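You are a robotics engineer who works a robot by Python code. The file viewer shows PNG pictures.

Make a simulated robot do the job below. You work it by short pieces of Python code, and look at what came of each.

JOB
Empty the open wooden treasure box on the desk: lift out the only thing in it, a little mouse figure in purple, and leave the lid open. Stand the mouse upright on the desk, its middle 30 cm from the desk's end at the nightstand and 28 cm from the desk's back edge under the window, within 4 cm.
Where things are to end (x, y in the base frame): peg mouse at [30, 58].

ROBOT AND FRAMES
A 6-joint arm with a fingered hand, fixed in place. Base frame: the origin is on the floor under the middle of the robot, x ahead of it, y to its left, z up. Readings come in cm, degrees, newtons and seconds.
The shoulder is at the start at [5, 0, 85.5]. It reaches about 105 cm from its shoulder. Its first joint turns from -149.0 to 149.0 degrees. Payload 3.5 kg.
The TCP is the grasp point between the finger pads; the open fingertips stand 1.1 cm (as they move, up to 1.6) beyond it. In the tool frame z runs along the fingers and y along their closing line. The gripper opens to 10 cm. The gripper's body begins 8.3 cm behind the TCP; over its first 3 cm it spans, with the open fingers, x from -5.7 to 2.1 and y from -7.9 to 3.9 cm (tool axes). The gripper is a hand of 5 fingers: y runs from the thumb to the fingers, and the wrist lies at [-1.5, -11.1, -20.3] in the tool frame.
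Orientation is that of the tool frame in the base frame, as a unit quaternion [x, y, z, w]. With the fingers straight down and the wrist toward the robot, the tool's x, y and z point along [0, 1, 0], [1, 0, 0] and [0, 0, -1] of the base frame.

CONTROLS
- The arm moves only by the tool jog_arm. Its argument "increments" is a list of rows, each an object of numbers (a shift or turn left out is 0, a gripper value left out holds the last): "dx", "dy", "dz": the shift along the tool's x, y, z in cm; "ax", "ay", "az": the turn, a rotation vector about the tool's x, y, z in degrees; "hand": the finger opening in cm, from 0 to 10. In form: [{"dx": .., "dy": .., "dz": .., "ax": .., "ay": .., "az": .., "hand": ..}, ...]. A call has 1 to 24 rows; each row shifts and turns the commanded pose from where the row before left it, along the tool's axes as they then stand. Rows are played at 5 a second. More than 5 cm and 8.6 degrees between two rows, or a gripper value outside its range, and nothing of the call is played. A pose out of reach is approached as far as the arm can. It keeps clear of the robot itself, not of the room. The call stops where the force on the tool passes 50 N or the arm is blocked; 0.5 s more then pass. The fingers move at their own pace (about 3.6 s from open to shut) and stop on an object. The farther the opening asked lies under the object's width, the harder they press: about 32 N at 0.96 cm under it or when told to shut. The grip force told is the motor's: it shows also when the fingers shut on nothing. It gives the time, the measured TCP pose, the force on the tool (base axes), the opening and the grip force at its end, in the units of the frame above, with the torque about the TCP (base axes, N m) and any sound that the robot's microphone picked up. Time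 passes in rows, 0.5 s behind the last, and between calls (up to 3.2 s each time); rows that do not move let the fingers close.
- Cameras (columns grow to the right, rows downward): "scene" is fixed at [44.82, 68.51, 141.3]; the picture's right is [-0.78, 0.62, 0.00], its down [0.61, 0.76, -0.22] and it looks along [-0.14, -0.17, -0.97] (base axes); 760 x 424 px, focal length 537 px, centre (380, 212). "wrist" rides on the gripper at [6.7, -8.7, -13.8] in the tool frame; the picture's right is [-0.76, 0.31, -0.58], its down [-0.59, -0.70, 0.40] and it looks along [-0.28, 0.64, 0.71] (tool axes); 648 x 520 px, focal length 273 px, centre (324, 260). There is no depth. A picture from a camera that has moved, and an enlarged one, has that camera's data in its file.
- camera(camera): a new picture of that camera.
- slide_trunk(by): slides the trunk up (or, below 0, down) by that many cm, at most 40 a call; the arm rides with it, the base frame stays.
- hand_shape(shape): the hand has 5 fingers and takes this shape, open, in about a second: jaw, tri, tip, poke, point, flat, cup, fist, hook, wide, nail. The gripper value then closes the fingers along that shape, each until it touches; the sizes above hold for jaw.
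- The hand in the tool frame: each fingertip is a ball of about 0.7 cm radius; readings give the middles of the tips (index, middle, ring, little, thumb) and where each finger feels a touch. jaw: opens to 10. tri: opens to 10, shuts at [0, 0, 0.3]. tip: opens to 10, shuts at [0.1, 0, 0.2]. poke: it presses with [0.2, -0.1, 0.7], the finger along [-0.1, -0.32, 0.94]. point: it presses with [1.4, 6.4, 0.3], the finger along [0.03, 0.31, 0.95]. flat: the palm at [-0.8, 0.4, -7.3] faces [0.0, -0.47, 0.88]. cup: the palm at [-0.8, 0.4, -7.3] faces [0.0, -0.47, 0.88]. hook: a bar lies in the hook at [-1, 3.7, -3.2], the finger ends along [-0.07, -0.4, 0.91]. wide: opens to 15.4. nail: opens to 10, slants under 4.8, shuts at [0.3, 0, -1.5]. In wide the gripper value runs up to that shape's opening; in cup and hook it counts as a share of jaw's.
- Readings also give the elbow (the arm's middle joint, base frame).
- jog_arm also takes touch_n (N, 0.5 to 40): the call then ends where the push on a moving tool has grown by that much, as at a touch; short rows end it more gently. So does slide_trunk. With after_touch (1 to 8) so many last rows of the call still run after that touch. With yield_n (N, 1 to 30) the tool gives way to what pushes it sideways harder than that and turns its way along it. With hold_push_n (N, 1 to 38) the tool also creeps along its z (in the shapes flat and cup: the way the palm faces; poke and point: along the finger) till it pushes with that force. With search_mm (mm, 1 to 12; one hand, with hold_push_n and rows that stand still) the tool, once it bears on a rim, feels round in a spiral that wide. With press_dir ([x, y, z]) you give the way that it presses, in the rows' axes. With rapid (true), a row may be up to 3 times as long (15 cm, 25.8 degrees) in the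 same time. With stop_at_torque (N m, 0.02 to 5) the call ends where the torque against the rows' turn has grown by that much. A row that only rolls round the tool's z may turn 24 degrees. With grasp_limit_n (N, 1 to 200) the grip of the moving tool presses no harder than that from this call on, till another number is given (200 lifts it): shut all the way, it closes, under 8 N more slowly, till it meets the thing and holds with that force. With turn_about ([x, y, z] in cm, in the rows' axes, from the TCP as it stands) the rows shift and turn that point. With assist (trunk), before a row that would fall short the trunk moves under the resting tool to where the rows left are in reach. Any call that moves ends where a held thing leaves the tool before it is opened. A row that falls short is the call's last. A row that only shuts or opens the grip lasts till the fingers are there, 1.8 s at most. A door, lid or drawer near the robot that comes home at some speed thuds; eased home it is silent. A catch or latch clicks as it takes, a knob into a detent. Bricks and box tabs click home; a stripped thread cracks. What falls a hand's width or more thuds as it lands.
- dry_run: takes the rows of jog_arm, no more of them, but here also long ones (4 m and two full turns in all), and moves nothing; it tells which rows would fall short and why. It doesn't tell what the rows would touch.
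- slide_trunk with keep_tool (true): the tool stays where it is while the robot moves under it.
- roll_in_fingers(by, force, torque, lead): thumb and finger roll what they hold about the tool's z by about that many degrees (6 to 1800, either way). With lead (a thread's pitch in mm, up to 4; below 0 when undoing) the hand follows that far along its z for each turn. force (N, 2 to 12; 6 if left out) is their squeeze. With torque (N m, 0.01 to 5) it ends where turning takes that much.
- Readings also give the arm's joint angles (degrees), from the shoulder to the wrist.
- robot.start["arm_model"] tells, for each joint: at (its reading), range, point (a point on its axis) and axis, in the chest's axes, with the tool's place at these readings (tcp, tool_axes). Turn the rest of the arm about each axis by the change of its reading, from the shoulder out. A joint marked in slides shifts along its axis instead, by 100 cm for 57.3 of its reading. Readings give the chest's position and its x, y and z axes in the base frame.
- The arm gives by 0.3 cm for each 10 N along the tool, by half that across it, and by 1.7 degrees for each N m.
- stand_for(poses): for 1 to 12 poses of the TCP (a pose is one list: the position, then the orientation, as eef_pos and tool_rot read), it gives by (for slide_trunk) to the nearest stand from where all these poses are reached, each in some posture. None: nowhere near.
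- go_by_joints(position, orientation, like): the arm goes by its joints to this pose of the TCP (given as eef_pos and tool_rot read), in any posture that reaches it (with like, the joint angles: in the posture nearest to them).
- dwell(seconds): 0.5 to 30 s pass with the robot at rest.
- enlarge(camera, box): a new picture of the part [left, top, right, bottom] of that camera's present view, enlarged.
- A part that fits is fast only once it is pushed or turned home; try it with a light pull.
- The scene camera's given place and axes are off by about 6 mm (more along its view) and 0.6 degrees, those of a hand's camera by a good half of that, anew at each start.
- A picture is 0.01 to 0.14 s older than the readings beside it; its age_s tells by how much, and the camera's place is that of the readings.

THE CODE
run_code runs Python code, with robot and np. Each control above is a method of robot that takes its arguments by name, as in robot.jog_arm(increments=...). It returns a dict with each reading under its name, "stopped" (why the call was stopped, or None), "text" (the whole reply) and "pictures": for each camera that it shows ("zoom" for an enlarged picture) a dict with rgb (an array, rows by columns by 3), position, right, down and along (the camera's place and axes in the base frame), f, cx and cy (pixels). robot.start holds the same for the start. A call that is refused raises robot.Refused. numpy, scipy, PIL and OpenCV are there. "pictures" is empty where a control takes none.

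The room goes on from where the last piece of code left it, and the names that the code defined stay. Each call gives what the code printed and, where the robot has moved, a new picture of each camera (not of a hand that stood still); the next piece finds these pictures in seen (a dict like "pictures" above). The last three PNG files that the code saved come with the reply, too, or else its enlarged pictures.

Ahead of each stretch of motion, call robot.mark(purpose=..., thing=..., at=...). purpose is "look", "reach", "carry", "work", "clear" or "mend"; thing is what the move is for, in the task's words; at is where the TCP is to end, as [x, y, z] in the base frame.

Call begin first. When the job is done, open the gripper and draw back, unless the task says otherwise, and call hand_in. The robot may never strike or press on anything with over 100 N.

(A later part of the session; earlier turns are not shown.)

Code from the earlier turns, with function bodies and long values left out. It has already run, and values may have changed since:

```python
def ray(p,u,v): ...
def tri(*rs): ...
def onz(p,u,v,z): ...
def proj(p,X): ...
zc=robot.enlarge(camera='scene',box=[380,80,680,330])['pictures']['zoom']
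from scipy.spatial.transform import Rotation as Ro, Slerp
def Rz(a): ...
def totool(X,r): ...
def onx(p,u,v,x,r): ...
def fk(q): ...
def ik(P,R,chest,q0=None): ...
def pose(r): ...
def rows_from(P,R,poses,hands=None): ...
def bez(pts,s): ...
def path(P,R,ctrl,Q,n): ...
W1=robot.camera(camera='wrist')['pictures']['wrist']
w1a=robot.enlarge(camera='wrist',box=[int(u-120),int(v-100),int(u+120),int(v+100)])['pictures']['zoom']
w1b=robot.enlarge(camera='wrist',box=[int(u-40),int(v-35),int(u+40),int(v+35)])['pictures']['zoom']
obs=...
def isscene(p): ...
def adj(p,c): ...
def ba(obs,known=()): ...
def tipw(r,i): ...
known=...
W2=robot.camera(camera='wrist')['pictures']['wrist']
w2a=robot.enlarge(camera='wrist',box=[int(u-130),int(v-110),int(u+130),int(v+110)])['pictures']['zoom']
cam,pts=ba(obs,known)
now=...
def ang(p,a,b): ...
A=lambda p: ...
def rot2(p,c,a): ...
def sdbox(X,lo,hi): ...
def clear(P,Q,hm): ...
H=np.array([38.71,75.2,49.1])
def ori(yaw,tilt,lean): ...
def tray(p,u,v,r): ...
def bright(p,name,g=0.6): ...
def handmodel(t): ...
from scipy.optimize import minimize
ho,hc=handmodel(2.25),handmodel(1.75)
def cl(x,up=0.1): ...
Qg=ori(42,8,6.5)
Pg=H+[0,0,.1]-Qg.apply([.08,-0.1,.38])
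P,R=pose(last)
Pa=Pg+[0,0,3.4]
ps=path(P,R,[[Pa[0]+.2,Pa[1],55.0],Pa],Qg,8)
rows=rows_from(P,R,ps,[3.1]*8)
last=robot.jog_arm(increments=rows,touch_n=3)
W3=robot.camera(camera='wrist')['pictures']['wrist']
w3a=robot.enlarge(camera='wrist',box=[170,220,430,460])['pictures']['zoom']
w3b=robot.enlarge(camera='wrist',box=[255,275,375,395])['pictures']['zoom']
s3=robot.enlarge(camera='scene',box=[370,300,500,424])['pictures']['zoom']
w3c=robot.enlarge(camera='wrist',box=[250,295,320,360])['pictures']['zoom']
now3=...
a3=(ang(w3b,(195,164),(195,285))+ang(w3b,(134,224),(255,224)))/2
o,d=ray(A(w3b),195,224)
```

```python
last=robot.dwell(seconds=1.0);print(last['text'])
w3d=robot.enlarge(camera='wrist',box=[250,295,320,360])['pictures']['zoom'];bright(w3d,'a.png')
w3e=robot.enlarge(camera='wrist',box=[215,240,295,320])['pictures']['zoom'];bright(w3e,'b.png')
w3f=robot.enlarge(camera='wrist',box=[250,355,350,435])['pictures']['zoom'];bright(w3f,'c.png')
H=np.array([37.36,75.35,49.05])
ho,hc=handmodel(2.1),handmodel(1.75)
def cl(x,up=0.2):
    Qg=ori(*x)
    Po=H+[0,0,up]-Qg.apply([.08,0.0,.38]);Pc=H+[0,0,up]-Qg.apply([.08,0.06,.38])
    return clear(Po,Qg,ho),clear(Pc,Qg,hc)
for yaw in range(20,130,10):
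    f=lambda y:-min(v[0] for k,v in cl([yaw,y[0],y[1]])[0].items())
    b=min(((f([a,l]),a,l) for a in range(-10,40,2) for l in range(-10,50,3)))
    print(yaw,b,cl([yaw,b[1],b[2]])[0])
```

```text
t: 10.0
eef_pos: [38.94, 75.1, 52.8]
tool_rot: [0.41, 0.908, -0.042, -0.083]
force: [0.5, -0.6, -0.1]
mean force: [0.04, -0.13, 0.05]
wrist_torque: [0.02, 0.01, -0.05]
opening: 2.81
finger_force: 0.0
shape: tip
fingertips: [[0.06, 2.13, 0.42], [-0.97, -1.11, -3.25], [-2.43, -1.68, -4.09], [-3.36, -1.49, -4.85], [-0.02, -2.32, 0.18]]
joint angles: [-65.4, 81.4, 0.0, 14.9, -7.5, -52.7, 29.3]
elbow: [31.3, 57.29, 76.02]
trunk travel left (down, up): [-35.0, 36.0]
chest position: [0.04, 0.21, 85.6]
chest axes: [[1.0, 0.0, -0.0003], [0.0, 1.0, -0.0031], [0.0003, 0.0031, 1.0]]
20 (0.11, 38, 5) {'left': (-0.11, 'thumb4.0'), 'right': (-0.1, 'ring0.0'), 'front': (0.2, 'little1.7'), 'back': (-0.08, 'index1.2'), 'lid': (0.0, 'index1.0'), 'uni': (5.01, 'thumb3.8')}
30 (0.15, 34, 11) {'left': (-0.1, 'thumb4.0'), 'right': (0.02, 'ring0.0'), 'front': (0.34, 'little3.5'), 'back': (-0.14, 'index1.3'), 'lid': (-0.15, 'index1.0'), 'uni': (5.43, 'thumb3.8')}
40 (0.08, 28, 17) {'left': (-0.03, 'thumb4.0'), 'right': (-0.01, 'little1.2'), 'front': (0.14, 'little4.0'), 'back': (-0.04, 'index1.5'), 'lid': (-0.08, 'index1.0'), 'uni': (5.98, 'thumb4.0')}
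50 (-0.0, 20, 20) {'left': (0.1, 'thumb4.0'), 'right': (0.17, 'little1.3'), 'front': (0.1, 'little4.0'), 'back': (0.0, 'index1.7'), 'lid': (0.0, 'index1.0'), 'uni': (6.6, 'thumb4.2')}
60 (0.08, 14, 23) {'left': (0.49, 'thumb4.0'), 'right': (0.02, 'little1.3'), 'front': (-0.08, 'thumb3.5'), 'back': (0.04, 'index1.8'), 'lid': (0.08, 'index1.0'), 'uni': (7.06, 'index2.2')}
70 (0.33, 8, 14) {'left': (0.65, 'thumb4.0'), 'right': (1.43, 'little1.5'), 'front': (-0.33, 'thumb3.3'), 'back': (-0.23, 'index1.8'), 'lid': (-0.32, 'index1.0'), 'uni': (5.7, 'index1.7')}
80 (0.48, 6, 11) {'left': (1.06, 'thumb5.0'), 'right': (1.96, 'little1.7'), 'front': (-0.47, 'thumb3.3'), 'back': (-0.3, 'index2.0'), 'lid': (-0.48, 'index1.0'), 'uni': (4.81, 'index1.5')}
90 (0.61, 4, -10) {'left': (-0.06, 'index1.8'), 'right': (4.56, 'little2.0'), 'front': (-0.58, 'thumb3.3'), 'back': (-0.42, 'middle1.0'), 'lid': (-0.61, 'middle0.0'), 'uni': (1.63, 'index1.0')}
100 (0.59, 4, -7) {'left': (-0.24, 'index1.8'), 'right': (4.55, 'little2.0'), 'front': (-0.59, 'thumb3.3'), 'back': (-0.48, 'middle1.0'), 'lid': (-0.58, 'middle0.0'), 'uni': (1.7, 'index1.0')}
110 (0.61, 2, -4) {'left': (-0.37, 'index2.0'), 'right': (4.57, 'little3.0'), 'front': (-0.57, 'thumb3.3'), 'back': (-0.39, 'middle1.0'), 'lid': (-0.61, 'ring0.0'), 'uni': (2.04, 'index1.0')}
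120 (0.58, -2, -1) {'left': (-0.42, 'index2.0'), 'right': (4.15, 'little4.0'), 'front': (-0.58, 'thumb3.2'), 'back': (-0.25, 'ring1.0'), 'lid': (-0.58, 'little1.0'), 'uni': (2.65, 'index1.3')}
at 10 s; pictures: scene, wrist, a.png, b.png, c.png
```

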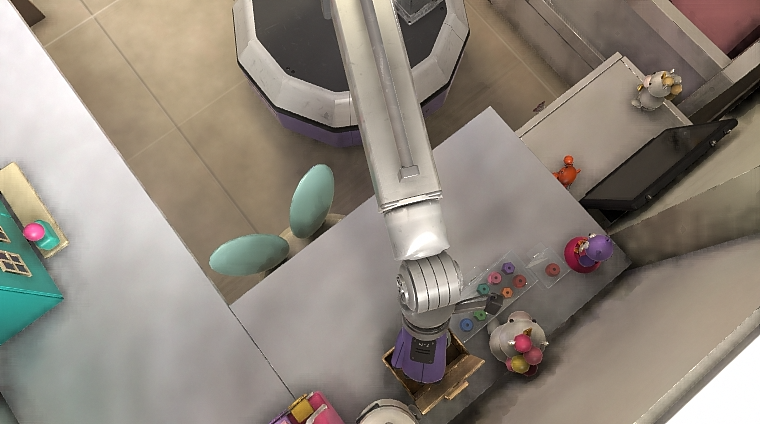

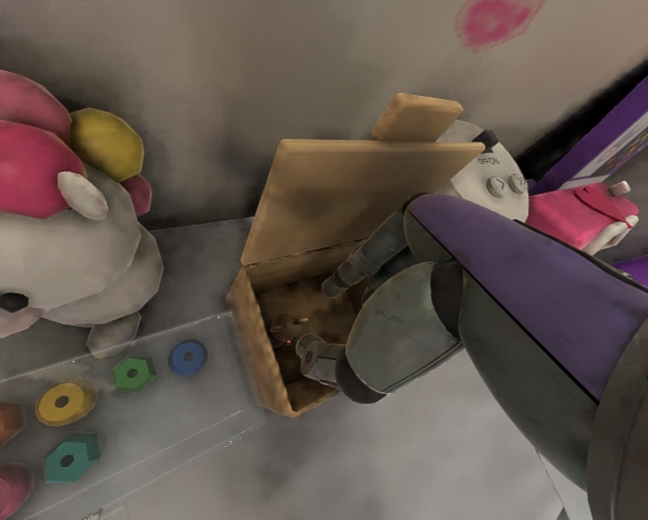

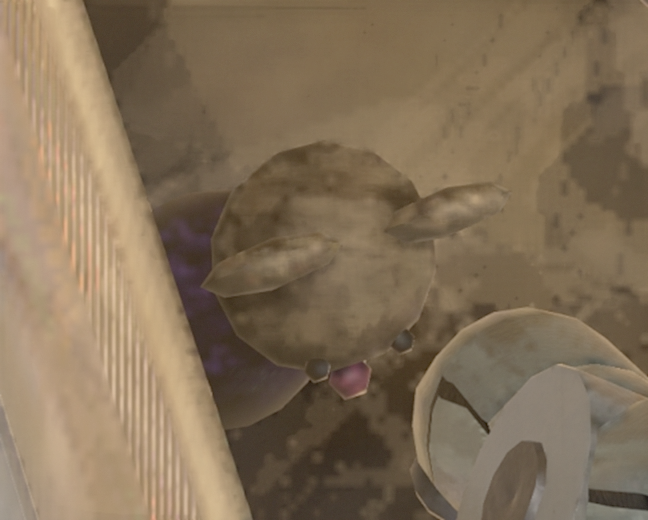

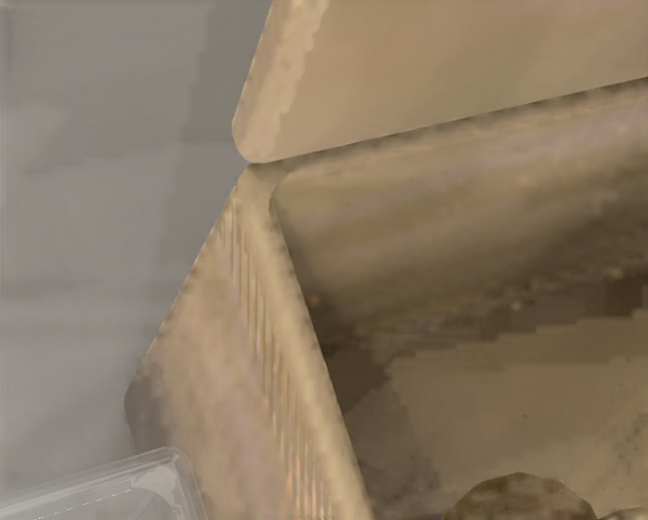

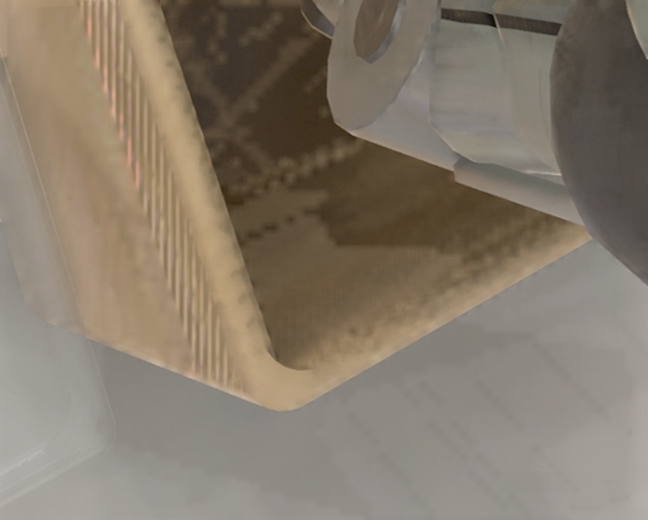

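```python
r3=last
obs['ib'].append((w3f,287,367));obs['ic'].append((w3e,279,186));obs['B'].append((w3f,283,411))
obs['lidL'].append((W3,283,140));obs['lidR'].append((W3,485,146));obs['blue'].append((w3a,82,296));obs['green'].append((W3,133,373))
obs['head2']=[(w3d,324,255)]
known+= [(tipw(r3,0),w3b,398,56,0.12),(tipw(r3,4),w3b,306,318,0.15)]
ob={k:v for k,v in obs.items() if len(v)>1}
cam,pts=ba(ob,known)
for k in pts: print(k,pts[k],[round(float(np.linalg.norm(np.cross(pts[k]-ray(A(p),u,v)[0],ray(A(p),u,v)[1]))),2) for p,u,v in ob[k]])
for X,p,u,v,s in known: print(proj(A(p),X).round(),u,v)
print('head',onz(A(w3d),324,255,pts['head'][2]))
print('left inner edge',[onz(A(p),u,v,53.0) for p,u,v in ((w3e,280,235),(w3e,370,515),(w3f,160,0),(w3f,265,340),(w2a,140,282),(w2a,350,497))])
print('front outer edge',[onz(A(p),u,v,53.05) for p,u,v in ((w3f,310,402),(w3f,590,240))])
print('floor back edge',[onz(A(p),u,v,45.5) for p,u,v in ((w3a,228,158),(w3a,370,118),(w1a,140,305),(w1a,345,163))])
print('foot',onz(A(w3e),124,402,45.1))
o,d=ray(A(w3b),398,56);print('r idx',ang(w3b,(398,56),(354,56))*np.linalg.norm(tipw(r3,0)-o),'r thumb',ang(w3b,(306,318),(306,254))*np.linalg.norm(tipw(r3,4)-o))
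for x in (0.6,0.75,0.9): print('IP hub',onx(A(w3b),297,356,x,r3),onx(A(w3b),268,430,x,r3),onx(A(w3b),325,286,x,r3))
for x in (1.2,1.35,1.5): print('idx PIP',onx(A(w3a),446,62,x,r3))
```

```text
cost 30.626539609319043 cam [ 0.31 -0.05 -0.21  0.66 -0.17 -0.28 -0.25  0.06  0.3   0.02 -0.4  -0.25]
A [45.99 70.82 53.43] [0.11, 0.11, 0.13]
B [34.81 70.8  53.28] [0.01, 0.02, 0.01]
ib [35.03 71.07 53.27] [0.06, 0.02, 0.05, 0.09]
ic [35.08 78.85 52.81] [0.15, 0.03, 0.03, 0.1]
id [45.76 78.76 53.35] [0.21, 0.06, 0.18]
lidL [34.7  80.12 61.82] [0.05, 0.03, 0.08, 0.07]
lidR [46.03 80.   61.91] [0.07, 0.08, 0.09, 0.05]
head [40.39 74.96 49.34] [0.04, 0.04]
earR [41.75 74.96 50.5 ] [0.04, 0.05]
earL [39.05 74.96 50.22] [0.05, 0.06]
nose [40.41 73.89 49.16] [0.03, 0.04]
eyeR [40.82 74.06 49.55] [0.05, 0.05]
eyeL [40.   74.05 49.56] [0.03, 0.04]
base [40.36 74.98 45.84] [0.06, 0.06]
blue [31.3  75.68 47.44] [0.04, 0.03, 0.08, 0.08]
green [28.3  75.88 47.35] [0.05, 0.03, 0.05, 0.04]
seam [61.9  47.23 45.33] [0.03, 0.02]
pink [58.1  68.6  45.53] [0.03, 0.04]
floorD [46.01 78.79 45.31] [0.02, 0.03]
[299. 105.] 305 110
[197. 363.] 208 372
[195. 271.] 203 265
[233. 369.] 230 368
[402.  54.] 398 56
[317. 310.] 306 318
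head [37.29 75.26 49.34]
left inner edge [array([34.9 , 78.47, 53.  ]), array([34.9 , 75.93, 53.  ]), array([34.95, 73.94, 53.  ]), array([34.92, 71.25, 53.  ]), array([34.96, 78.54, 53.  ]), array([35.05, 71.55, 53.  ])]
front outer edge [array([35.09, 70.7 , 53.05]), array([37.84, 70.71, 53.05])]
floor back edge [array([37.17, 78.86, 45.5 ]), array([43.75, 78.89, 45.5 ]), array([36.55, 78.86, 45.5 ]), array([45.7 , 78.78, 45.5 ])]
foot [34.67 78.92 45.1 ]
r idx 0.6909955692133751 r thumb 0.8123858901331574
IP hub [ 0.6  -3.48 -0.99] [ 0.6  -4.37 -0.97] [ 0.6  -2.57 -1.03]
IP hub [ 0.75 -3.61 -1.29] [ 0.75 -4.48 -1.27] [ 0.75 -2.72 -1.32]
IP hub [ 0.9  -3.73 -1.59] [ 0.9  -4.58 -1.57] [ 0.9  -2.87 -1.62]
idx PIP [ 1.2   2.88 -2.98]
idx PIP [ 1.35  2.57 -3.26]
idx PIP [ 1.5   2.26 -3.53]
at 10 s; pictures: none, as the robot has not moved
```

```python
H=np.array([37.29,75.26,49.3]);rim=53.2
def handmodel(c):  # c: closing of each tip from the present opening
    tm=np.array([.15,-4.55,-5.0]);a=-c/5.2
    tip=rot2([-.02,-2.32,.18],tm,a);ip=rot2([.02,-3.75,-1.65],tm,a)
    im=np.array([1.0,2.75,-7.9]);b=c/8.3
    ch={'thumb':[([0,-2.1,-8.9],1.4),([.2,-3.2,-7.2],1.9),(tm,1.15),(tm*.75+ip*.25,.95),(ip,.9),(tip,.82)],
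    'index':[([.6,-3,-13],1.6),(im,1.12),(rot2([.55,2.4,-3.45],im,b),.87),(rot2([.06,2.13,.42],im,b),.7)],
    'middle':[([-1.07,3.1,-7.8],1.05),([-1,2.7,-3.5],.9),([-1,.3,-3.0],.75),([-.97,-1.11,-3.25],.7)],
    'ring':[([-3,2.75,-8.1],1.05),([-2.8,2.1,-3.9],.87),([-2.6,-.3,-3.7],.75),([-2.43,-1.68,-4.09],.7)],
    'little':[([-4.2,-3,-13],1.6),([-4.8,1.9,-8.2],1.0),([-4.3,1.3,-4.7],.8),([-3.8,-.4,-4.5],.68),([-3.36,-1.49,-4.85],.65)],
    'cam':[([6.9,-9.2,-14.3],2.2),([7.2,-9.9,-15.1],2.2),([1,-7,-16],1.0)]}
    C=[];Rr=[];N=[]
    for n,cc in ch.items():
        for j,((p,r),(q,s)) in enumerate(zip(cc,cc[1:])):
            for u in np.linspace(0,1,7): C.append(np.array(p)*(1-u)+np.array(q)*u);Rr.append(r*(1-u)+s*u);N.append(f'{n}{j+u:.1f}')
    return np.array(C),np.array(Rr),N
def clear(P,Q,hm,nd=2):
    C,Rr,N=hm;X=Q.apply(C)+P
    L=Ro.from_euler('x',5,degrees=True).apply(X-[0,79.1,rim])
    Y=X-H
    def ear(s):
        E=Y-[s*.78,0,1.0];return np.hypot(np.maximum(np.hypot(E[:,0],E[:,2])-.45,0),E[:,1])-.16
    D={'left':sdbox(X,[34.65,70.7,45],[34.97,79.2,rim]),'right':sdbox(X,[45.75,70.7,45],[46.1,79.2,rim]),'front':sdbox(X,[34.65,70.7,45],[46.1,71.08,rim]),'back':sdbox(X,[34.65,78.85,45],[46.1,79.2,rim]),'lid':sdbox(L,[34.65,0,0],[46.1,.6,8.7]),'uni':np.linalg.norm(X-[28.5,81.5,55.5],axis=1)-4.5,
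    'head':np.linalg.norm(Y,axis=1)-.98,'ear':np.minimum(ear(1),ear(-1)),'body':np.hypot(np.maximum(np.hypot(Y[:,0],Y[:,1])-1.0,0),np.maximum(Y[:,2]+1.0,0))}
    return {k:(round(float((d-Rr).min()),nd),N[int((d-Rr).argmin())]) for k,d in D.items()}
ho=handmodel(0.15)
def final(x,up=0.15,oy=-0.03,ox=0.02):
    Qg=ori(*x[:3]);return H+[0,0,up]-Qg.apply([ox,oy,.28]),Qg
for yaw in (45,50,55,60,65):
    f=lambda y:-min(v[0] for k,v in clear(*final([yaw,*y]),ho,6).items() if k not in('head','body','ear'))
    s=minimize(f,[15,18],method='Nelder-Mead')
    Pg,Qg=final([yaw,*s.x]);print(yaw,s.x.round(1),-round(s.fun,2),clear(Pg,Qg,ho),ik(Pg,Qg,np.array([0,.2,85.6])))
print(clear(*pose(last),handmodel(0)))
```

```text
45 [24.1 19.3] 0.07 {'left': (0.07, 'thumb4.0'), 'right': (0.07, 'little1.2'), 'front': (0.24, 'little4.0'), 'back': (0.27, 'index1.5'), 'lid': (0.07, 'index1.0'), 'uni': (6.26, 'thumb4.0'), 'head': (0.27, 'index3.0'), 'ear': (0.43, 'thumb5.0'), 'body': (0.12, 'index3.0')} [-61.7  79.3  -0.   17.3  12.  -61.8  22.6]
50 [19.9 20.9] 0.16 {'left': (0.16, 'thumb4.0'), 'right': (0.16, 'little1.3'), 'front': (0.22, 'little4.0'), 'back': (0.31, 'index1.7'), 'lid': (0.16, 'index1.0'), 'uni': (6.6, 'thumb4.2'), 'head': (0.28, 'index3.0'), 'ear': (0.59, 'thumb5.0'), 'body': (0.23, 'index3.0')} [-61.3  78.8  -0.   16.8  14.8 -58.   15.9]
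55 [16.2 21.8] 0.19 {'left': (0.31, 'thumb4.0'), 'right': (0.19, 'little1.3'), 'front': (0.19, 'thumb3.5'), 'back': (0.34, 'index1.7'), 'lid': (0.19, 'index1.0'), 'uni': (6.9, 'thumb4.5'), 'head': (0.29, 'index3.0'), 'ear': (0.73, 'thumb5.0'), 'body': (0.33, 'index3.0')} [-60.8  78.4   0.   16.4  18.1 -55.5   8.6]
60 [15.2 23. ] 0.02 {'left': (0.57, 'thumb4.0'), 'right': (0.03, 'little1.3'), 'front': (0.02, 'thumb3.5'), 'back': (0.22, 'index1.7'), 'lid': (0.02, 'index1.0'), 'uni': (6.94, 'index2.2'), 'head': (0.29, 'index3.0'), 'ear': (0.83, 'thumb5.0'), 'body': (0.36, 'index3.0')} [-60.1  78.2   0.   16.6  22.  -56.2   1.8]
65 [14.  24.4] -0.12 {'left': (0.73, 'thumb5.0'), 'right': (-0.12, 'little1.3'), 'front': (-0.12, 'thumb3.5'), 'back': (0.13, 'index1.7'), 'lid': (-0.12, 'index1.0'), 'uni': (6.75, 'index2.2'), 'head': (0.3, 'index3.0'), 'ear': (0.92, 'thumb5.0'), 'body': (0.39, 'index3.0')} [-59.4  78.    0.   16.9  25.9 -57.3  -4.9]
{'left': (1.16, 'thumb4.5'), 'right': (3.04, 'ring1.0'), 'front': (1.29, 'thumb4.3'), 'back': (1.36, 'index2.7'), 'lid': (0.86, 'index1.0'), 'uni': (6.52, 'thumb4.0'), 'head': (2.24, 'thumb5.0'), 'ear': (1.88, 'thumb5.0'), 'body': (3.76, 'index3.0')}
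at 10 s; pictures: none, as the robot has not moved
```

```python
Pg,Qg=final([53,17.5,21])
print(Pg,clear(Pg,Qg,ho))
walls=('left','right','front','back','lid')
def mc(p,q,hm,keys=None): 
    c=clear(p,q,hm,6);return min(v[0] for k,v in c.items() if keys is None or k in keys)
P,R=pose(last)
best=max(((min(mc(Pg+np.array([a,b,1.7])*s,Qg,ho) for s in (.2,.4,.6,.8,1))+.3*mc(Pg+np.array([a,b,1.7]),Qg,ho),a,b) for a in np.arange(-.2,.8,.05) for b in np.arange(-.4,.4,.05)))
print(best)
Pa=Pg+[best[1],best[2],1.7]
ps=path(P,R,[Pa+[0.3,-0.1,1.2],Pa],Qg,10)
for i,(p,q) in enumerate(ps+[(Pg+(Pa-Pg)*s,Qg) for s in (.75,.5,.25,0)]): c=clear(p,q,ho);print(p.round(2),sorted((v,k) for k,v in c.items())[:3])
rows=rows_from(P,R,ps,[2.8]*10)
print(robot.dry_run(increments=rows+rows_from(Pa,Qg,[(Pg,Qg),(Pg+[0,0,10],Qg)]))['text'])
print('cam',Pg+Qg.apply([6.7,-8.7,-13.8]))
```

```text
[37.4482769  75.27228105 49.68344721] {'left': (0.23, 'thumb4.0'), 'right': (0.24, 'little1.3'), 'front': (0.28, 'little4.0'), 'back': (0.31, 'index1.7'), 'lid': (0.16, 'index1.0'), 'uni': (6.78, 'thumb4.3'), 'head': (0.29, 'index3.0'), 'ear': (0.68, 'thumb5.0'), 'body': (0.29, 'index3.0')}
(0.3936349, np.float64(0.7499999999999998), np.float64(-0.25000000000000006))
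[38.92 75.09 52.79] [((0.87, 'index1.0'), 'lid'), ((1.25, 'thumb4.5'), 'left'), ((1.35, 'thumb4.3'), 'front')]
[38.85 75.07 52.74] [((0.88, 'index1.0'), 'lid'), ((1.23, 'thumb4.5'), 'left'), ((1.31, 'thumb4.3'), 'front')]
[38.76 75.04 52.66] [((0.88, 'index1.0'), 'lid'), ((1.2, 'thumb4.5'), 'left'), ((1.23, 'thumb4.3'), 'front')]
[38.65 75.01 52.53] [((0.87, 'index1.0'), 'lid'), ((1.13, 'thumb4.3'), 'front'), ((1.15, 'thumb4.5'), 'left')]
[38.53 74.99 52.34] [((0.84, 'index1.0'), 'lid'), ((1.01, 'thumb4.3'), 'front'), ((1.1, 'index3.0'), 'ear')]
[38.43 74.99 52.11] [((0.78, 'index1.0'), 'lid'), ((0.89, 'index3.0'), 'ear'), ((0.89, 'thumb4.3'), 'front')]
[38.33 74.99 51.86] [((0.71, 'index1.0'), 'lid'), ((0.72, 'index3.0'), 'ear'), ((0.75, 'thumb4.2'), 'front')]
[38.26 75.   51.62] [((0.63, 'index3.0'), 'ear'), ((0.64, 'index1.0'), 'lid'), ((0.64, 'thumb4.2'), 'front')]
[38.22 75.02 51.45] [((0.56, 'thumb4.0'), 'front'), ((0.58, 'index1.0'), 'lid'), ((0.59, 'index3.0'), 'ear')]
[38.2  75.02 51.38] [((0.52, 'thumb4.0'), 'front'), ((0.56, 'index1.0'), 'lid'), ((0.58, 'index3.0'), 'ear')]
[38.01 75.08 50.96] [((0.4, 'thumb4.0'), 'front'), ((0.46, 'index1.0'), 'lid'), ((0.57, 'index3.0'), 'head')]
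[37.82 75.15 50.53] [((0.36, 'index1.0'), 'lid'), ((0.37, 'index3.0'), 'head'), ((0.38, 'thumb3.8'), 'front')]
[37.64 75.21 50.11] [((0.26, 'index1.0'), 'lid'), ((0.28, 'index3.0'), 'head'), ((0.36, 'thumb3.7'), 'front')]
[37.45 75.27 49.68] [((0.16, 'index1.0'), 'lid'), ((0.23, 'thumb4.0'), 'left'), ((0.24, 'little1.3'), 'right')]
every row is in reach
fingertips at the last pose, as now bent (base frame): [[38.5, 76.9, 58.7], [38.9, 73.9, 62.6], [39.9, 72.5, 63.0], [41.1, 72.0, 63.3], [36.0, 73.5, 60.2]]
cam [34.17501272 73.10444907 66.8766507 ]
at 10 s; pictures: scene, wrist
```

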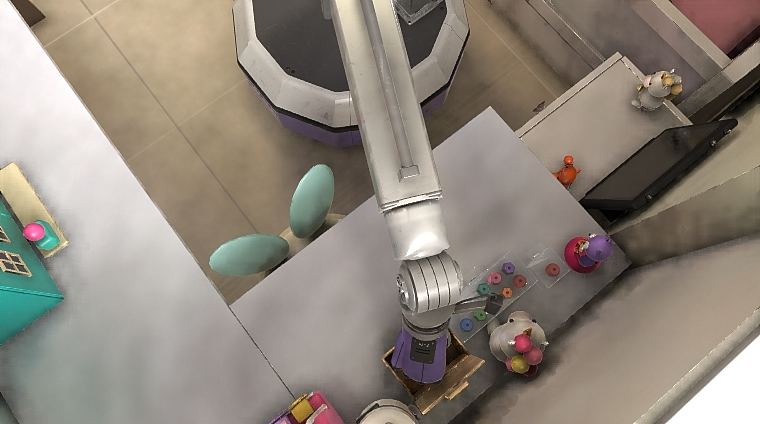

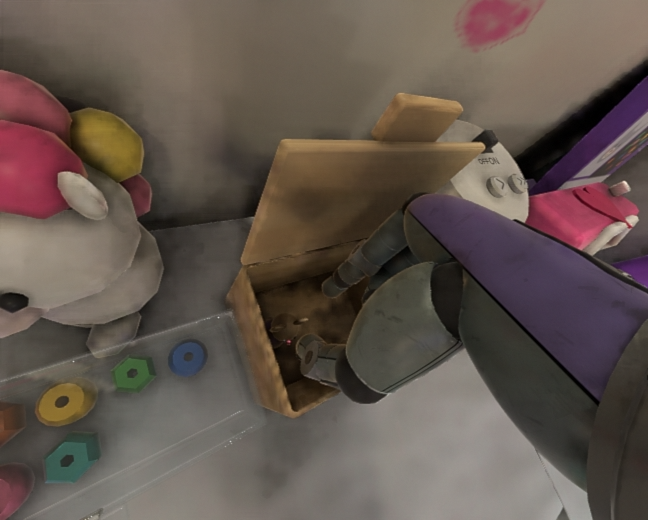

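```python
P,R=pose(last)
ps=path(P,R,[Pa+[0.3,-0.1,1.2],Pa],Qg,13)
robot.mark(purpose='reach',thing='peg mouse',at=[float(v) for v in Pg])
last=robot.jog_arm(increments=rows_from(P,R,ps,[2.8]*13),touch_n=3);print(last['text'])
r4=last
P,R=pose(last);print('err',(P-Pa).round(2),np.degrees((R*Qg.inv()).as_rotvec()).round(2))
w4a=robot.enlarge(camera='wrist',box=[210,200,470,460])['pictures']['zoom']
w4b=robot.enlarge(camera='wrist',box=[265,275,365,375])['pictures']['zoom']
s4=robot.enlarge(camera='scene',box=[370,300,500,424])['pictures']['zoom']
bright(w4a,'a.png');bright(w4b,'b.png');bright(s4,'c.png')
for k in ('ib','ic','lidL'): print(k,proj(A(w4a),pts[k]).round())
print('head',proj(A(w4b),H).round(),proj(A(s4),H).round(),'tips',proj(A(w4b),tipw(last,0)).round(),proj(A(w4b),tipw(last,4)).round())
```

```text
t: 12.9
eef_pos: [38.16, 75.06, 51.33]
tool_rot: [0.334, 0.914, -0.083, -0.216]
force: [-0.3, 0.8, 0.3]
wrist_torque: [0.03, 0.01, 0.01]
opening: 2.67
finger_force: 0.1
shape: tip
fingertips: [[0.02, 2.1, 0.4], [-0.97, -1.11, -3.25], [-2.43, -1.68, -4.09], [-3.36, -1.49, -4.85], [-0.04, -2.21, 0.29]]
joint angles: [-60.6, 80.2, 0.0, 16.2, 16.1, -57.5, 11.5]
elbow: [37.01, 56.73, 74.24]
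joints allow a turn about the tool's z of: [50.0, -50.0]
trunk travel left (down, up): [-35.0, 36.0]
chest position: [0.05, 0.21, 85.6]
chest axes: [[1.0, 0.0, -0.0004], [0.0, 1.0, -0.0031], [0.0004, 0.0031, 1.0]]
err [-0.04  0.04 -0.05] [ 0.12 -0.33  0.09]
ib [225. 406.]
ic [170. 116.]
lidL [ 100. -179.]
head [284. 227.] [396. 155.] tips [408.  76.] [303. 376.]
at 13 s; pictures: scene, wrist, a.png, b.png, c.png
```

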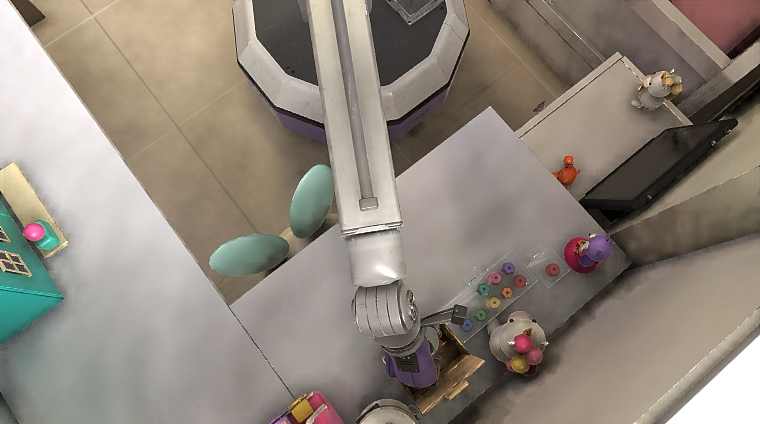

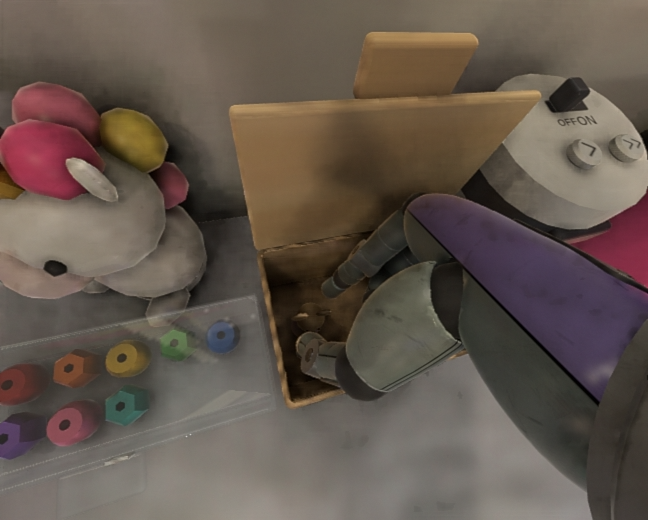

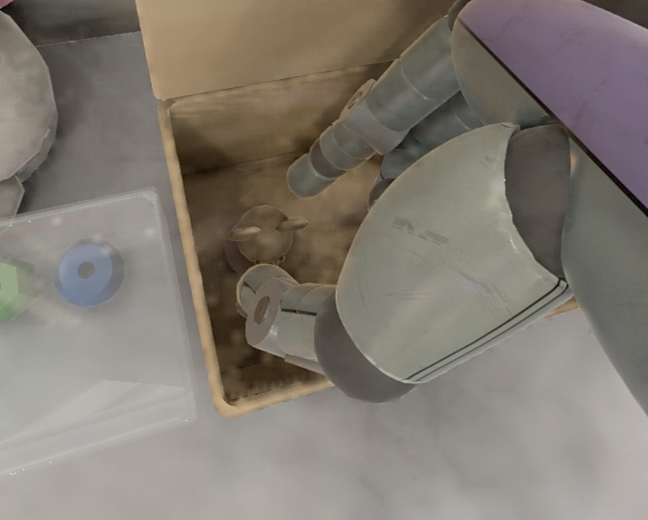

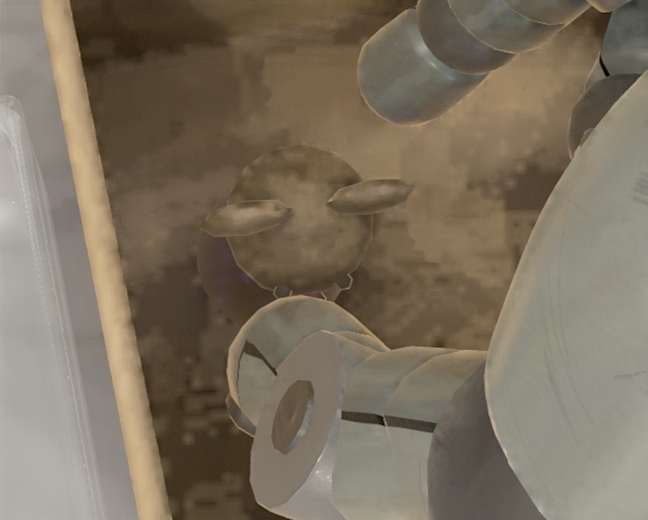

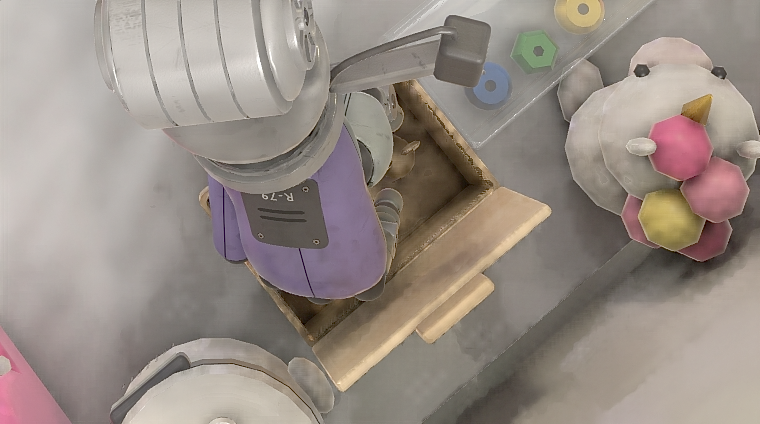

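```python
s4b=robot.enlarge(camera='scene',box=[418,322,462,366])['pictures']['zoom'];bright(s4b,'a.png')
obs['ib'].append((w4a,228,403));obs['ic'].append((w4a,172,108));obs['B'].append((w4a,223,416))
W4=seen['wrist']
obs['lidL'].append((W4,230,106));obs['lidR'].append((W4,540,92));obs['blue'].append((w4a,86,270));obs['green'].append((W4,175,343))
obs['head2']=[(w3d,324,255),(w4b,300,218)]
obs['earL2']=[(w3d,202,287),(w4b,199,227),(s4,419,142)]
obs['earR2']=[(w3d,510,196),(w4b,414,187)]
obs['eyeR2']=[(w3d,402,341),(w4b,345,280)]
obs['eyeL2']=[(w3d,317,371),(w4b,282,292)]
known+= [(tipw(r4,0),w4b,409,75,0.12),(tipw(r4,4),w4b,302,370,0.15)]
cam,pts=ba(obs,known)
for k in pts: print(k,pts[k],[round(float(np.linalg.norm(np.cross(pts[k]-ray(A(p),u,v)[0],ray(A(p),u,v)[1]))),2) for p,u,v in obs[k]])
for X,p,u,v,s in known: print(proj(A(p),X).round(),u,v)
D=0.06994*np.linalg.norm(A(w1b)['position']-pts['head']);print(D)
a4=(ang(w4b,(300,143),(300,293))+ang(w4b,(226,218),(374,218)))/2
o,d=ray(A(w4b),300,218);print('by size',o+d*D/a4,'on z',onz(A(w4b),300,218,pts['head'][2]))
```

```text
cost 42.74793030022243 cam [ 0.26 -0.1  -0.11  0.6  -0.15 -0.23 -0.29  0.1   0.43  0.03 -0.44 -0.15]
A [46.04 70.83 53.33] [0.12, 0.13, 0.16]
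B [34.86 70.83 53.08] [0.03, 0.02, 0.04, 0.08]
ib [35.06 71.1  53.15] [0.06, 0.03, 0.06, 0.11, 0.05]
ic [35.1  78.87 52.89] [0.18, 0.03, 0.05, 0.08, 0.16]
id [45.81 78.77 53.23] [0.2, 0.06, 0.16]
lidL [34.74 80.11 61.76] [0.04, 0.04, 0.06, 0.12, 0.08]
lidR [46.07 80.   61.82] [0.07, 0.1, 0.05, 0.09, 0.11]
head [40.44 74.97 49.23] [0.05, 0.04]
earR [41.79 74.97 50.39] [0.05, 0.05]
earL [39.09 74.98 50.12] [0.06, 0.06]
nose [40.45 73.91 49.06] [0.03, 0.04]
eyeR [40.86 74.08 49.44] [0.05, 0.05]
eyeL [40.05 74.06 49.45] [0.04, 0.03]
base [40.4  75.01 45.73] [0.06, 0.06]
blue [31.35 75.72 47.42] [0.02, 0.05, 0.07, 0.12, 0.07]
green [28.36 75.92 47.32] [0.05, 0.04, 0.05, 0.07, 0.07]
seam [61.91 47.25 45.27] [0.02, 0.02]
pink [58.16 68.62 45.39] [0.06, 0.06]
floorD [46.05 78.8  45.2 ] [0.03, 0.03]
head2 [37.56 75.37 48.56] [0.07, 0.06]
earL2 [36.1  75.43 49.66] [0.07, 0.07, 0.03]
earR2 [38.92 75.25 49.79] [0.07, 0.08]
eyeR2 [37.94 74.41 48.71] [0.06, 0.07]
eyeL2 [37.06 74.45 48.86] [0.07, 0.07]
[301. 104.] 305 110
[200. 364.] 208 372
[198. 270.] 203 265
[232. 369.] 230 368
[405.  52.] 398 56
[321. 310.] 306 318
[412.  74.] 409 75
[307. 377.] 302 370
1.9507424327448175
by size [37.51414334 75.36711772 49.06369336] on z [37.49 75.35 49.23]
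at 13 s; pictures: a.png
```

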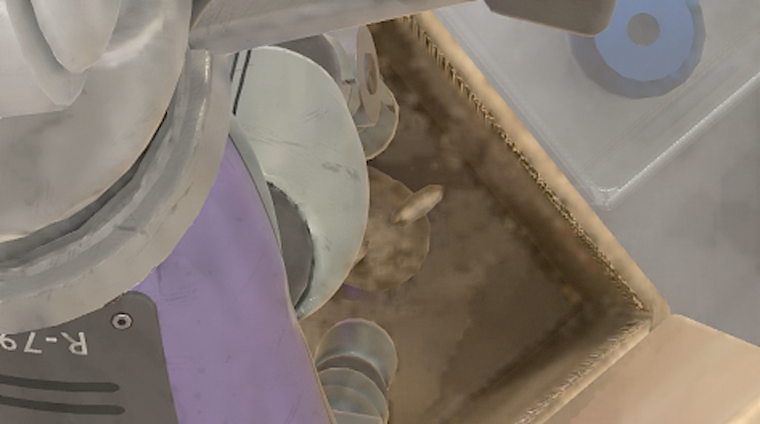

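```python
off=np.array([.1,.08,0])   # the box as seen from this pose
H=np.array([37.48,75.34,49.05])-off
ho=handmodel(0.08)
f=lambda y:-min(v[0]-(.1 if k=='lid' else 0) for k,v in clear(*final([52,*y],oy=-0.02,ox=0),ho,6).items() if k in walls)
s=minimize(f,[16,19],method='Nelder-Mead');print(s.x)
Pg,Qg=final([52,*s.x],oy=-0.02,ox=0);c=clear(Pg,Qg,ho);print(c);Pg=Pg+off;print(Pg)
assert min(v[0] for v in c.values())>0.03
P,R=pose(last)
ps=path(P,R,[Pg],Qg,8)
print([round(mc(p-off,q,ho),2) for p,q in ps])
robot.mark(purpose='reach',thing='peg mouse',at=[float(v) for v in Pg])
last=robot.jog_arm(increments=rows_from(P,R,ps),touch_n=2.5);print(last['text'])
r5=last
P,R=pose(last);print('err',(P-Pg).round(2),np.degrees((R*Qg.inv()).as_rotvec()).round(2))
w5b=robot.enlarge(camera='wrist',box=[265,275,365,375])['pictures']['zoom']
s5b=robot.enlarge(camera='scene',box=[418,322,462,366])['pictures']['zoom']
s5=robot.enlarge(camera='scene',box=[370,300,500,424])['pictures']['zoom']
bright(w5b,'a.png');bright(s5b,'b.png');bright(s5,'c.png')
for p in (w5b,s5b): print('head',proj(A(p),H+off).round(),'tips',proj(A(p),tipw(last,0)).round(),proj(A(p),tipw(last,4)).round())
```

```text
[16.47001256 20.5947747 ]
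{'left': (0.18, 'thumb4.0'), 'right': (0.19, 'little1.3'), 'front': (0.18, 'little4.0'), 'back': (0.34, 'index1.7'), 'lid': (0.28, 'index1.0'), 'uni': (6.87, 'thumb4.2'), 'head': (0.35, 'index3.0'), 'ear': (0.71, 'thumb5.0'), 'body': (0.36, 'index3.0')}
[37.61517066 75.35303343 49.44568073]
[0.38, 0.32, 0.3, 0.28, 0.25, 0.17, 0.17, 0.18]
t: 14.8
eef_pos: [37.56, 75.24, 49.37]
tool_rot: [0.338, 0.913, -0.078, -0.216]
force: [-0.7, 0.4, 0.1]
wrist_torque: [0.01, 0.0, 0.02]
opening: 2.67
finger_force: 0.0
shape: tip
fingertips: [[0.02, 2.1, 0.4], [-0.97, -1.11, -3.25], [-2.43, -1.68, -4.09], [-3.36, -1.49, -4.85], [-0.04, -2.21, 0.29]]
joint angles: [-61.2, 78.7, 0.0, 16.2, 15.9, -55.4, 12.0]
elbow: [36.4, 57.02, 72.71]
joints allow a turn about the tool's z of: [50.0, -50.0]
trunk travel left (down, up): [-35.0, 36.0]
chest position: [0.05, 0.21, 85.6]
chest axes: [[1.0, 0.0, -0.0004], [0.0, 1.0, -0.0031], [0.0004, 0.0031, 1.0]]
err [-0.06 -0.11 -0.08] [-0.05  0.4   0.4 ]
head [367. 192.] tips [411.  67.] [305. 369.]
head [372. 234.] tips [375. 345.] [368. 101.]
at 15 s; pictures: scene, wrist, a.png, b.png, c.png
```

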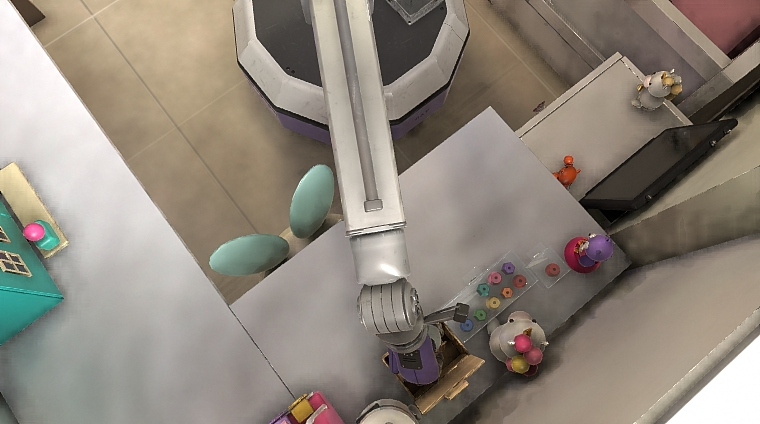

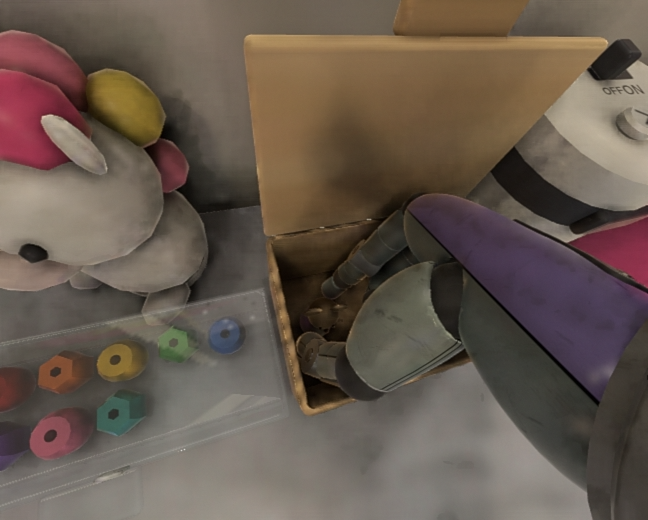

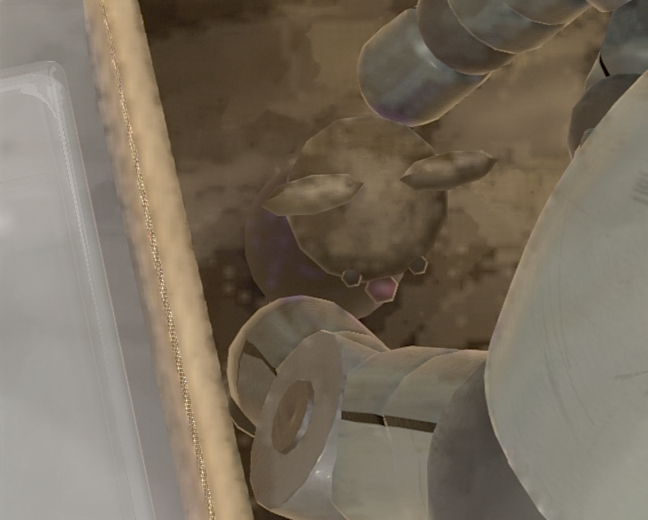

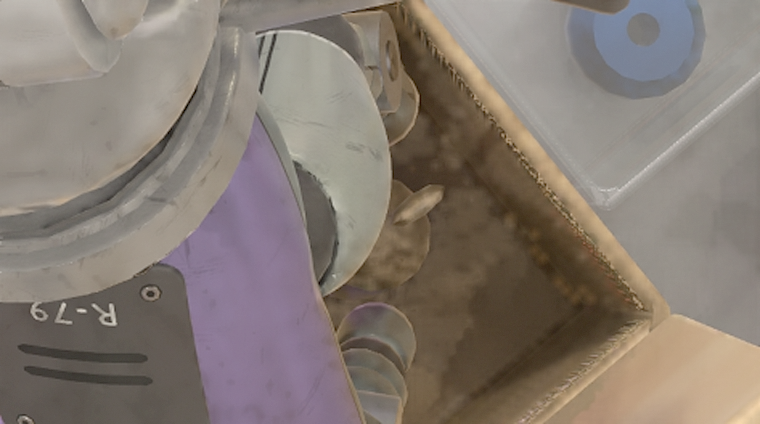

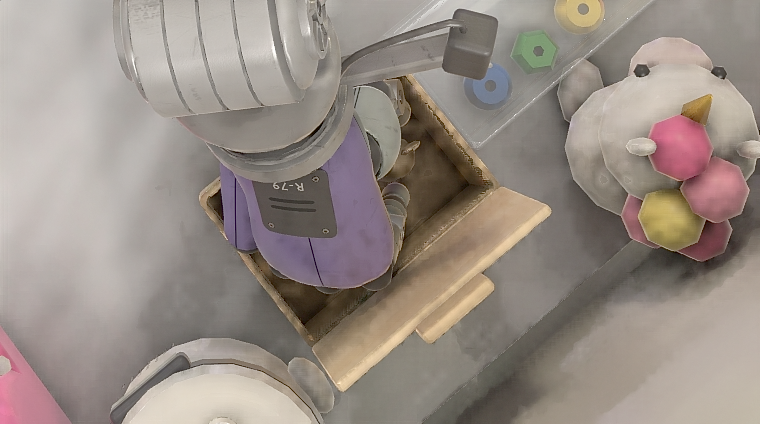

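```python
robot.mark(purpose='reach',thing='peg mouse',at=[float(v) for v in Pg])
last=robot.jog_arm(increments=[{'hand':0},{}],grasp_limit_n=5);print(last['text'])
r6=last
w6b=robot.enlarge(camera='wrist',box=[265,275,365,375])['pictures']['zoom']
s6b=robot.enlarge(camera='scene',box=[418,322,462,366])['pictures']['zoom']
bright(w6b,'a.png');bright(s6b,'b.png')
```

```text
t: 16.3
eef_pos: [37.56, 75.24, 49.4]
tool_rot: [0.338, 0.913, -0.078, -0.216]
force: [-0.8, -0.4, 0.5]
mean force: [-0.06, -0.04, 0.16]
wrist_torque: [-0.01, 0.0, -0.01]
opening: 2.01
finger_force: 4.8
shape: tip
fingertips: [[0.11, 1.69, 0.29], [-0.82, -1.51, -4.13], [-2.34, -1.91, -4.82], [-3.12, -1.76, -5.73], [0.03, -1.52, 0.12]]
touch: [[0.06, 1.09, 0.34], -, -, -, [-0.05, -0.92, 0.32]]
joint angles: [-61.2, 78.7, 0.0, 16.2, 15.9, -55.4, 12.0]
elbow: [36.4, 57.02, 72.71]
joints allow a turn about the tool's z of: [50.0, -50.0]
trunk travel left (down, up): [-35.0, 36.0]
chest position: [0.04, 0.21, 85.61]
chest axes: [[1.0, 0.0, -0.0004], [0.0, 1.0, -0.003], [0.0004, 0.003, 1.0]]
at 16 s; pictures: scene, wrist, a.png, b.png
```

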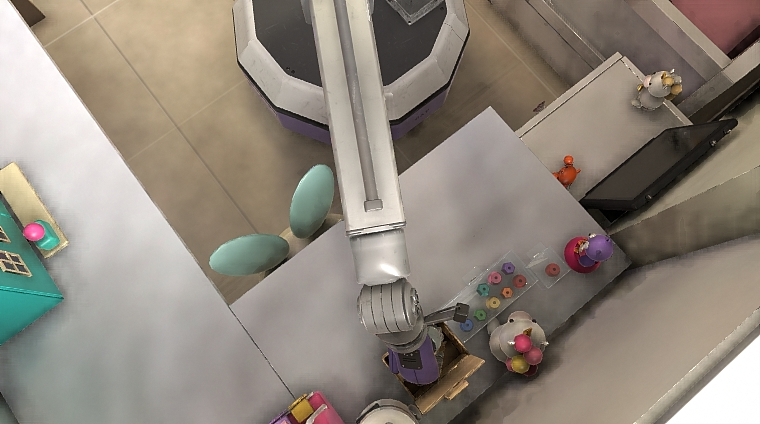

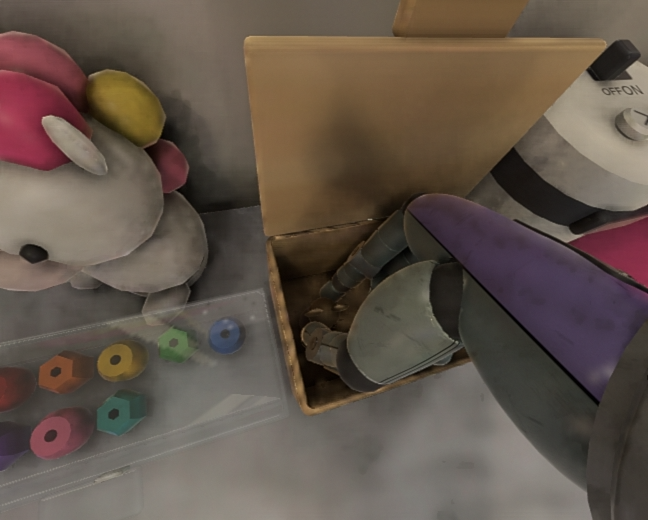

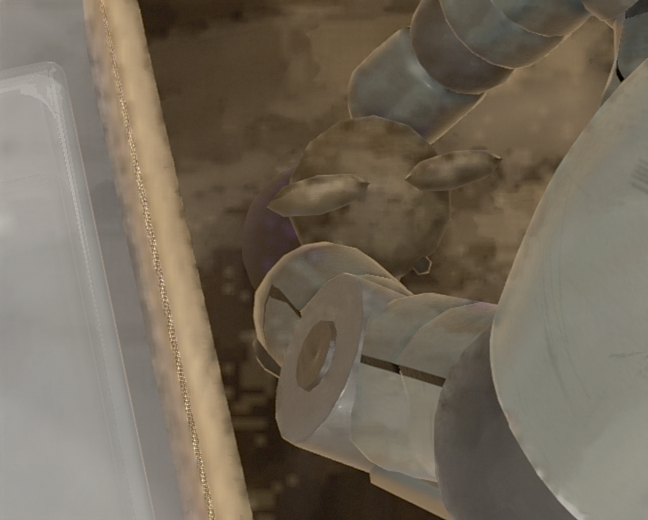

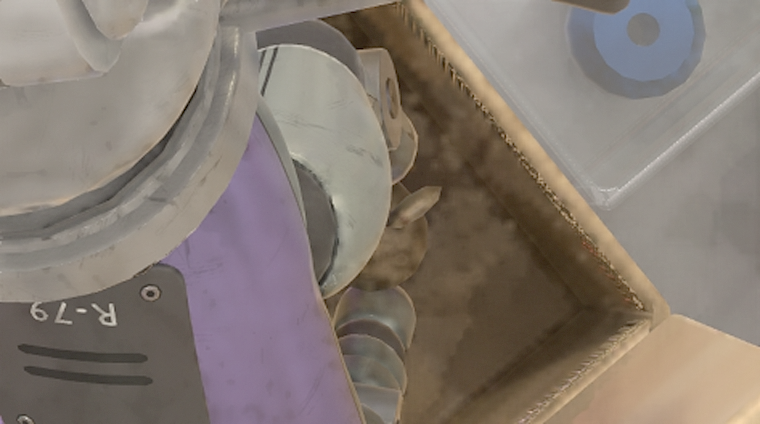

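```python
print('desk end x',onz(A(zc),312,44,45.2),onz(A(zc),553,313,45.2),'back',onz(A(zc),430,420,45.2),onz(A(W4),246,216,45.2))
P,R=pose(last)
T=np.array([30.3,58.0,50.6])
ctrl=[P,P+[0,-.15,5],P+[.1,-.2,8],P+[.2,-.1,11],P+[.3,.2,14],[36.5,73,64],[30.3,58,60],T]
n=24
ps=[]
for i in range(1,n+1):
    t=i/n;s=.75*(t*t*(3-2*t))+.25*(1-(1-t)**2)*min(1,t*4)
    ps.append((bez(ctrl,s),R))
hc=handmodel(0.45);prev=P
for p,q in ps:
    foot=p+[-.06,.08,-3.9]
    Xs=foot+np.array([[1.25*np.cos(a),1.25*np.sin(a),0] for a in np.linspace(0,6.28,16)])
    m=min(sdbox(Xs,[34.7,70.7,45],[35.1,79.2,rim]).min(),sdbox(Xs,[34.7,70.7,45],[46.1,71.15,rim]).min())
    print(p.round(2),round(np.linalg.norm(p-prev),2),round(mc(p-off,q,hc,walls),2),round(m,2));prev=p
rows=rows_from(P,R,ps)
print(robot.dry_run(increments=rows)['text'])
```

```text
desk end x [ 0.61 47.07 45.2 ] [ 0.84 86.18 45.2 ] back [18.63 86.26 45.2 ] [34.49 86.04 45.2 ]
[37.56 75.23 49.65] 0.25 0.09 1.18
[37.56 75.21 50.35] 0.7 0.33 1.18
[37.57 75.18 51.41] 1.06 0.43 1.18
[37.58 75.15 52.73] 1.32 0.62 1.2
[37.6  75.13 54.21] 1.49 0.88 1.22
[37.62 75.09 55.8 ] 1.59 1.08 1.24
[37.62 75.05 56.98] 1.18 1.42 1.24
[37.59 74.94 58.12] 1.14 1.8 1.58
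[37.51 74.73 59.18] 1.08 2.25 2.36
[37.34 74.35 60.11] 1.02 2.85 3.16
[37.06 73.72 60.86] 1.02 3.64 3.82
[36.63 72.76 61.36] 1.16 4.69 4.27
[36.05 71.45 61.56] 1.45 6.01 4.46
[35.31 69.78 61.42] 1.83 6.72 4.32
[34.46 67.82 60.9 ] 2.2 6.4 4.13
[33.55 65.7  60.03] 2.47 6.43 4.82
[32.65 63.58 58.85] 2.59 7.04 6.34
[31.83 61.67 57.42] 2.52 8.08 8.17
[31.18 60.11 55.85] 2.3 9.11 9.85
[30.72 59.01 54.28] 1.98 9.71 11.04
[30.45 58.37 52.83] 1.61 9.92 11.74
[30.33 58.08 51.65] 1.22 9.85 12.05
[30.3  58.01 50.88] 0.78 9.71 12.13
[30.3 58.  50.6] 0.28 9.64 12.14
every row is in reach
fingertips at the last pose, as now bent (base frame): [[31.1, 59.4, 50.0], [31.7, 56.4, 54.5], [32.8, 55.1, 54.8], [33.8, 54.7, 55.3], [29.2, 57.0, 51.0]]
at 16 s; pictures: scene, wrist
```

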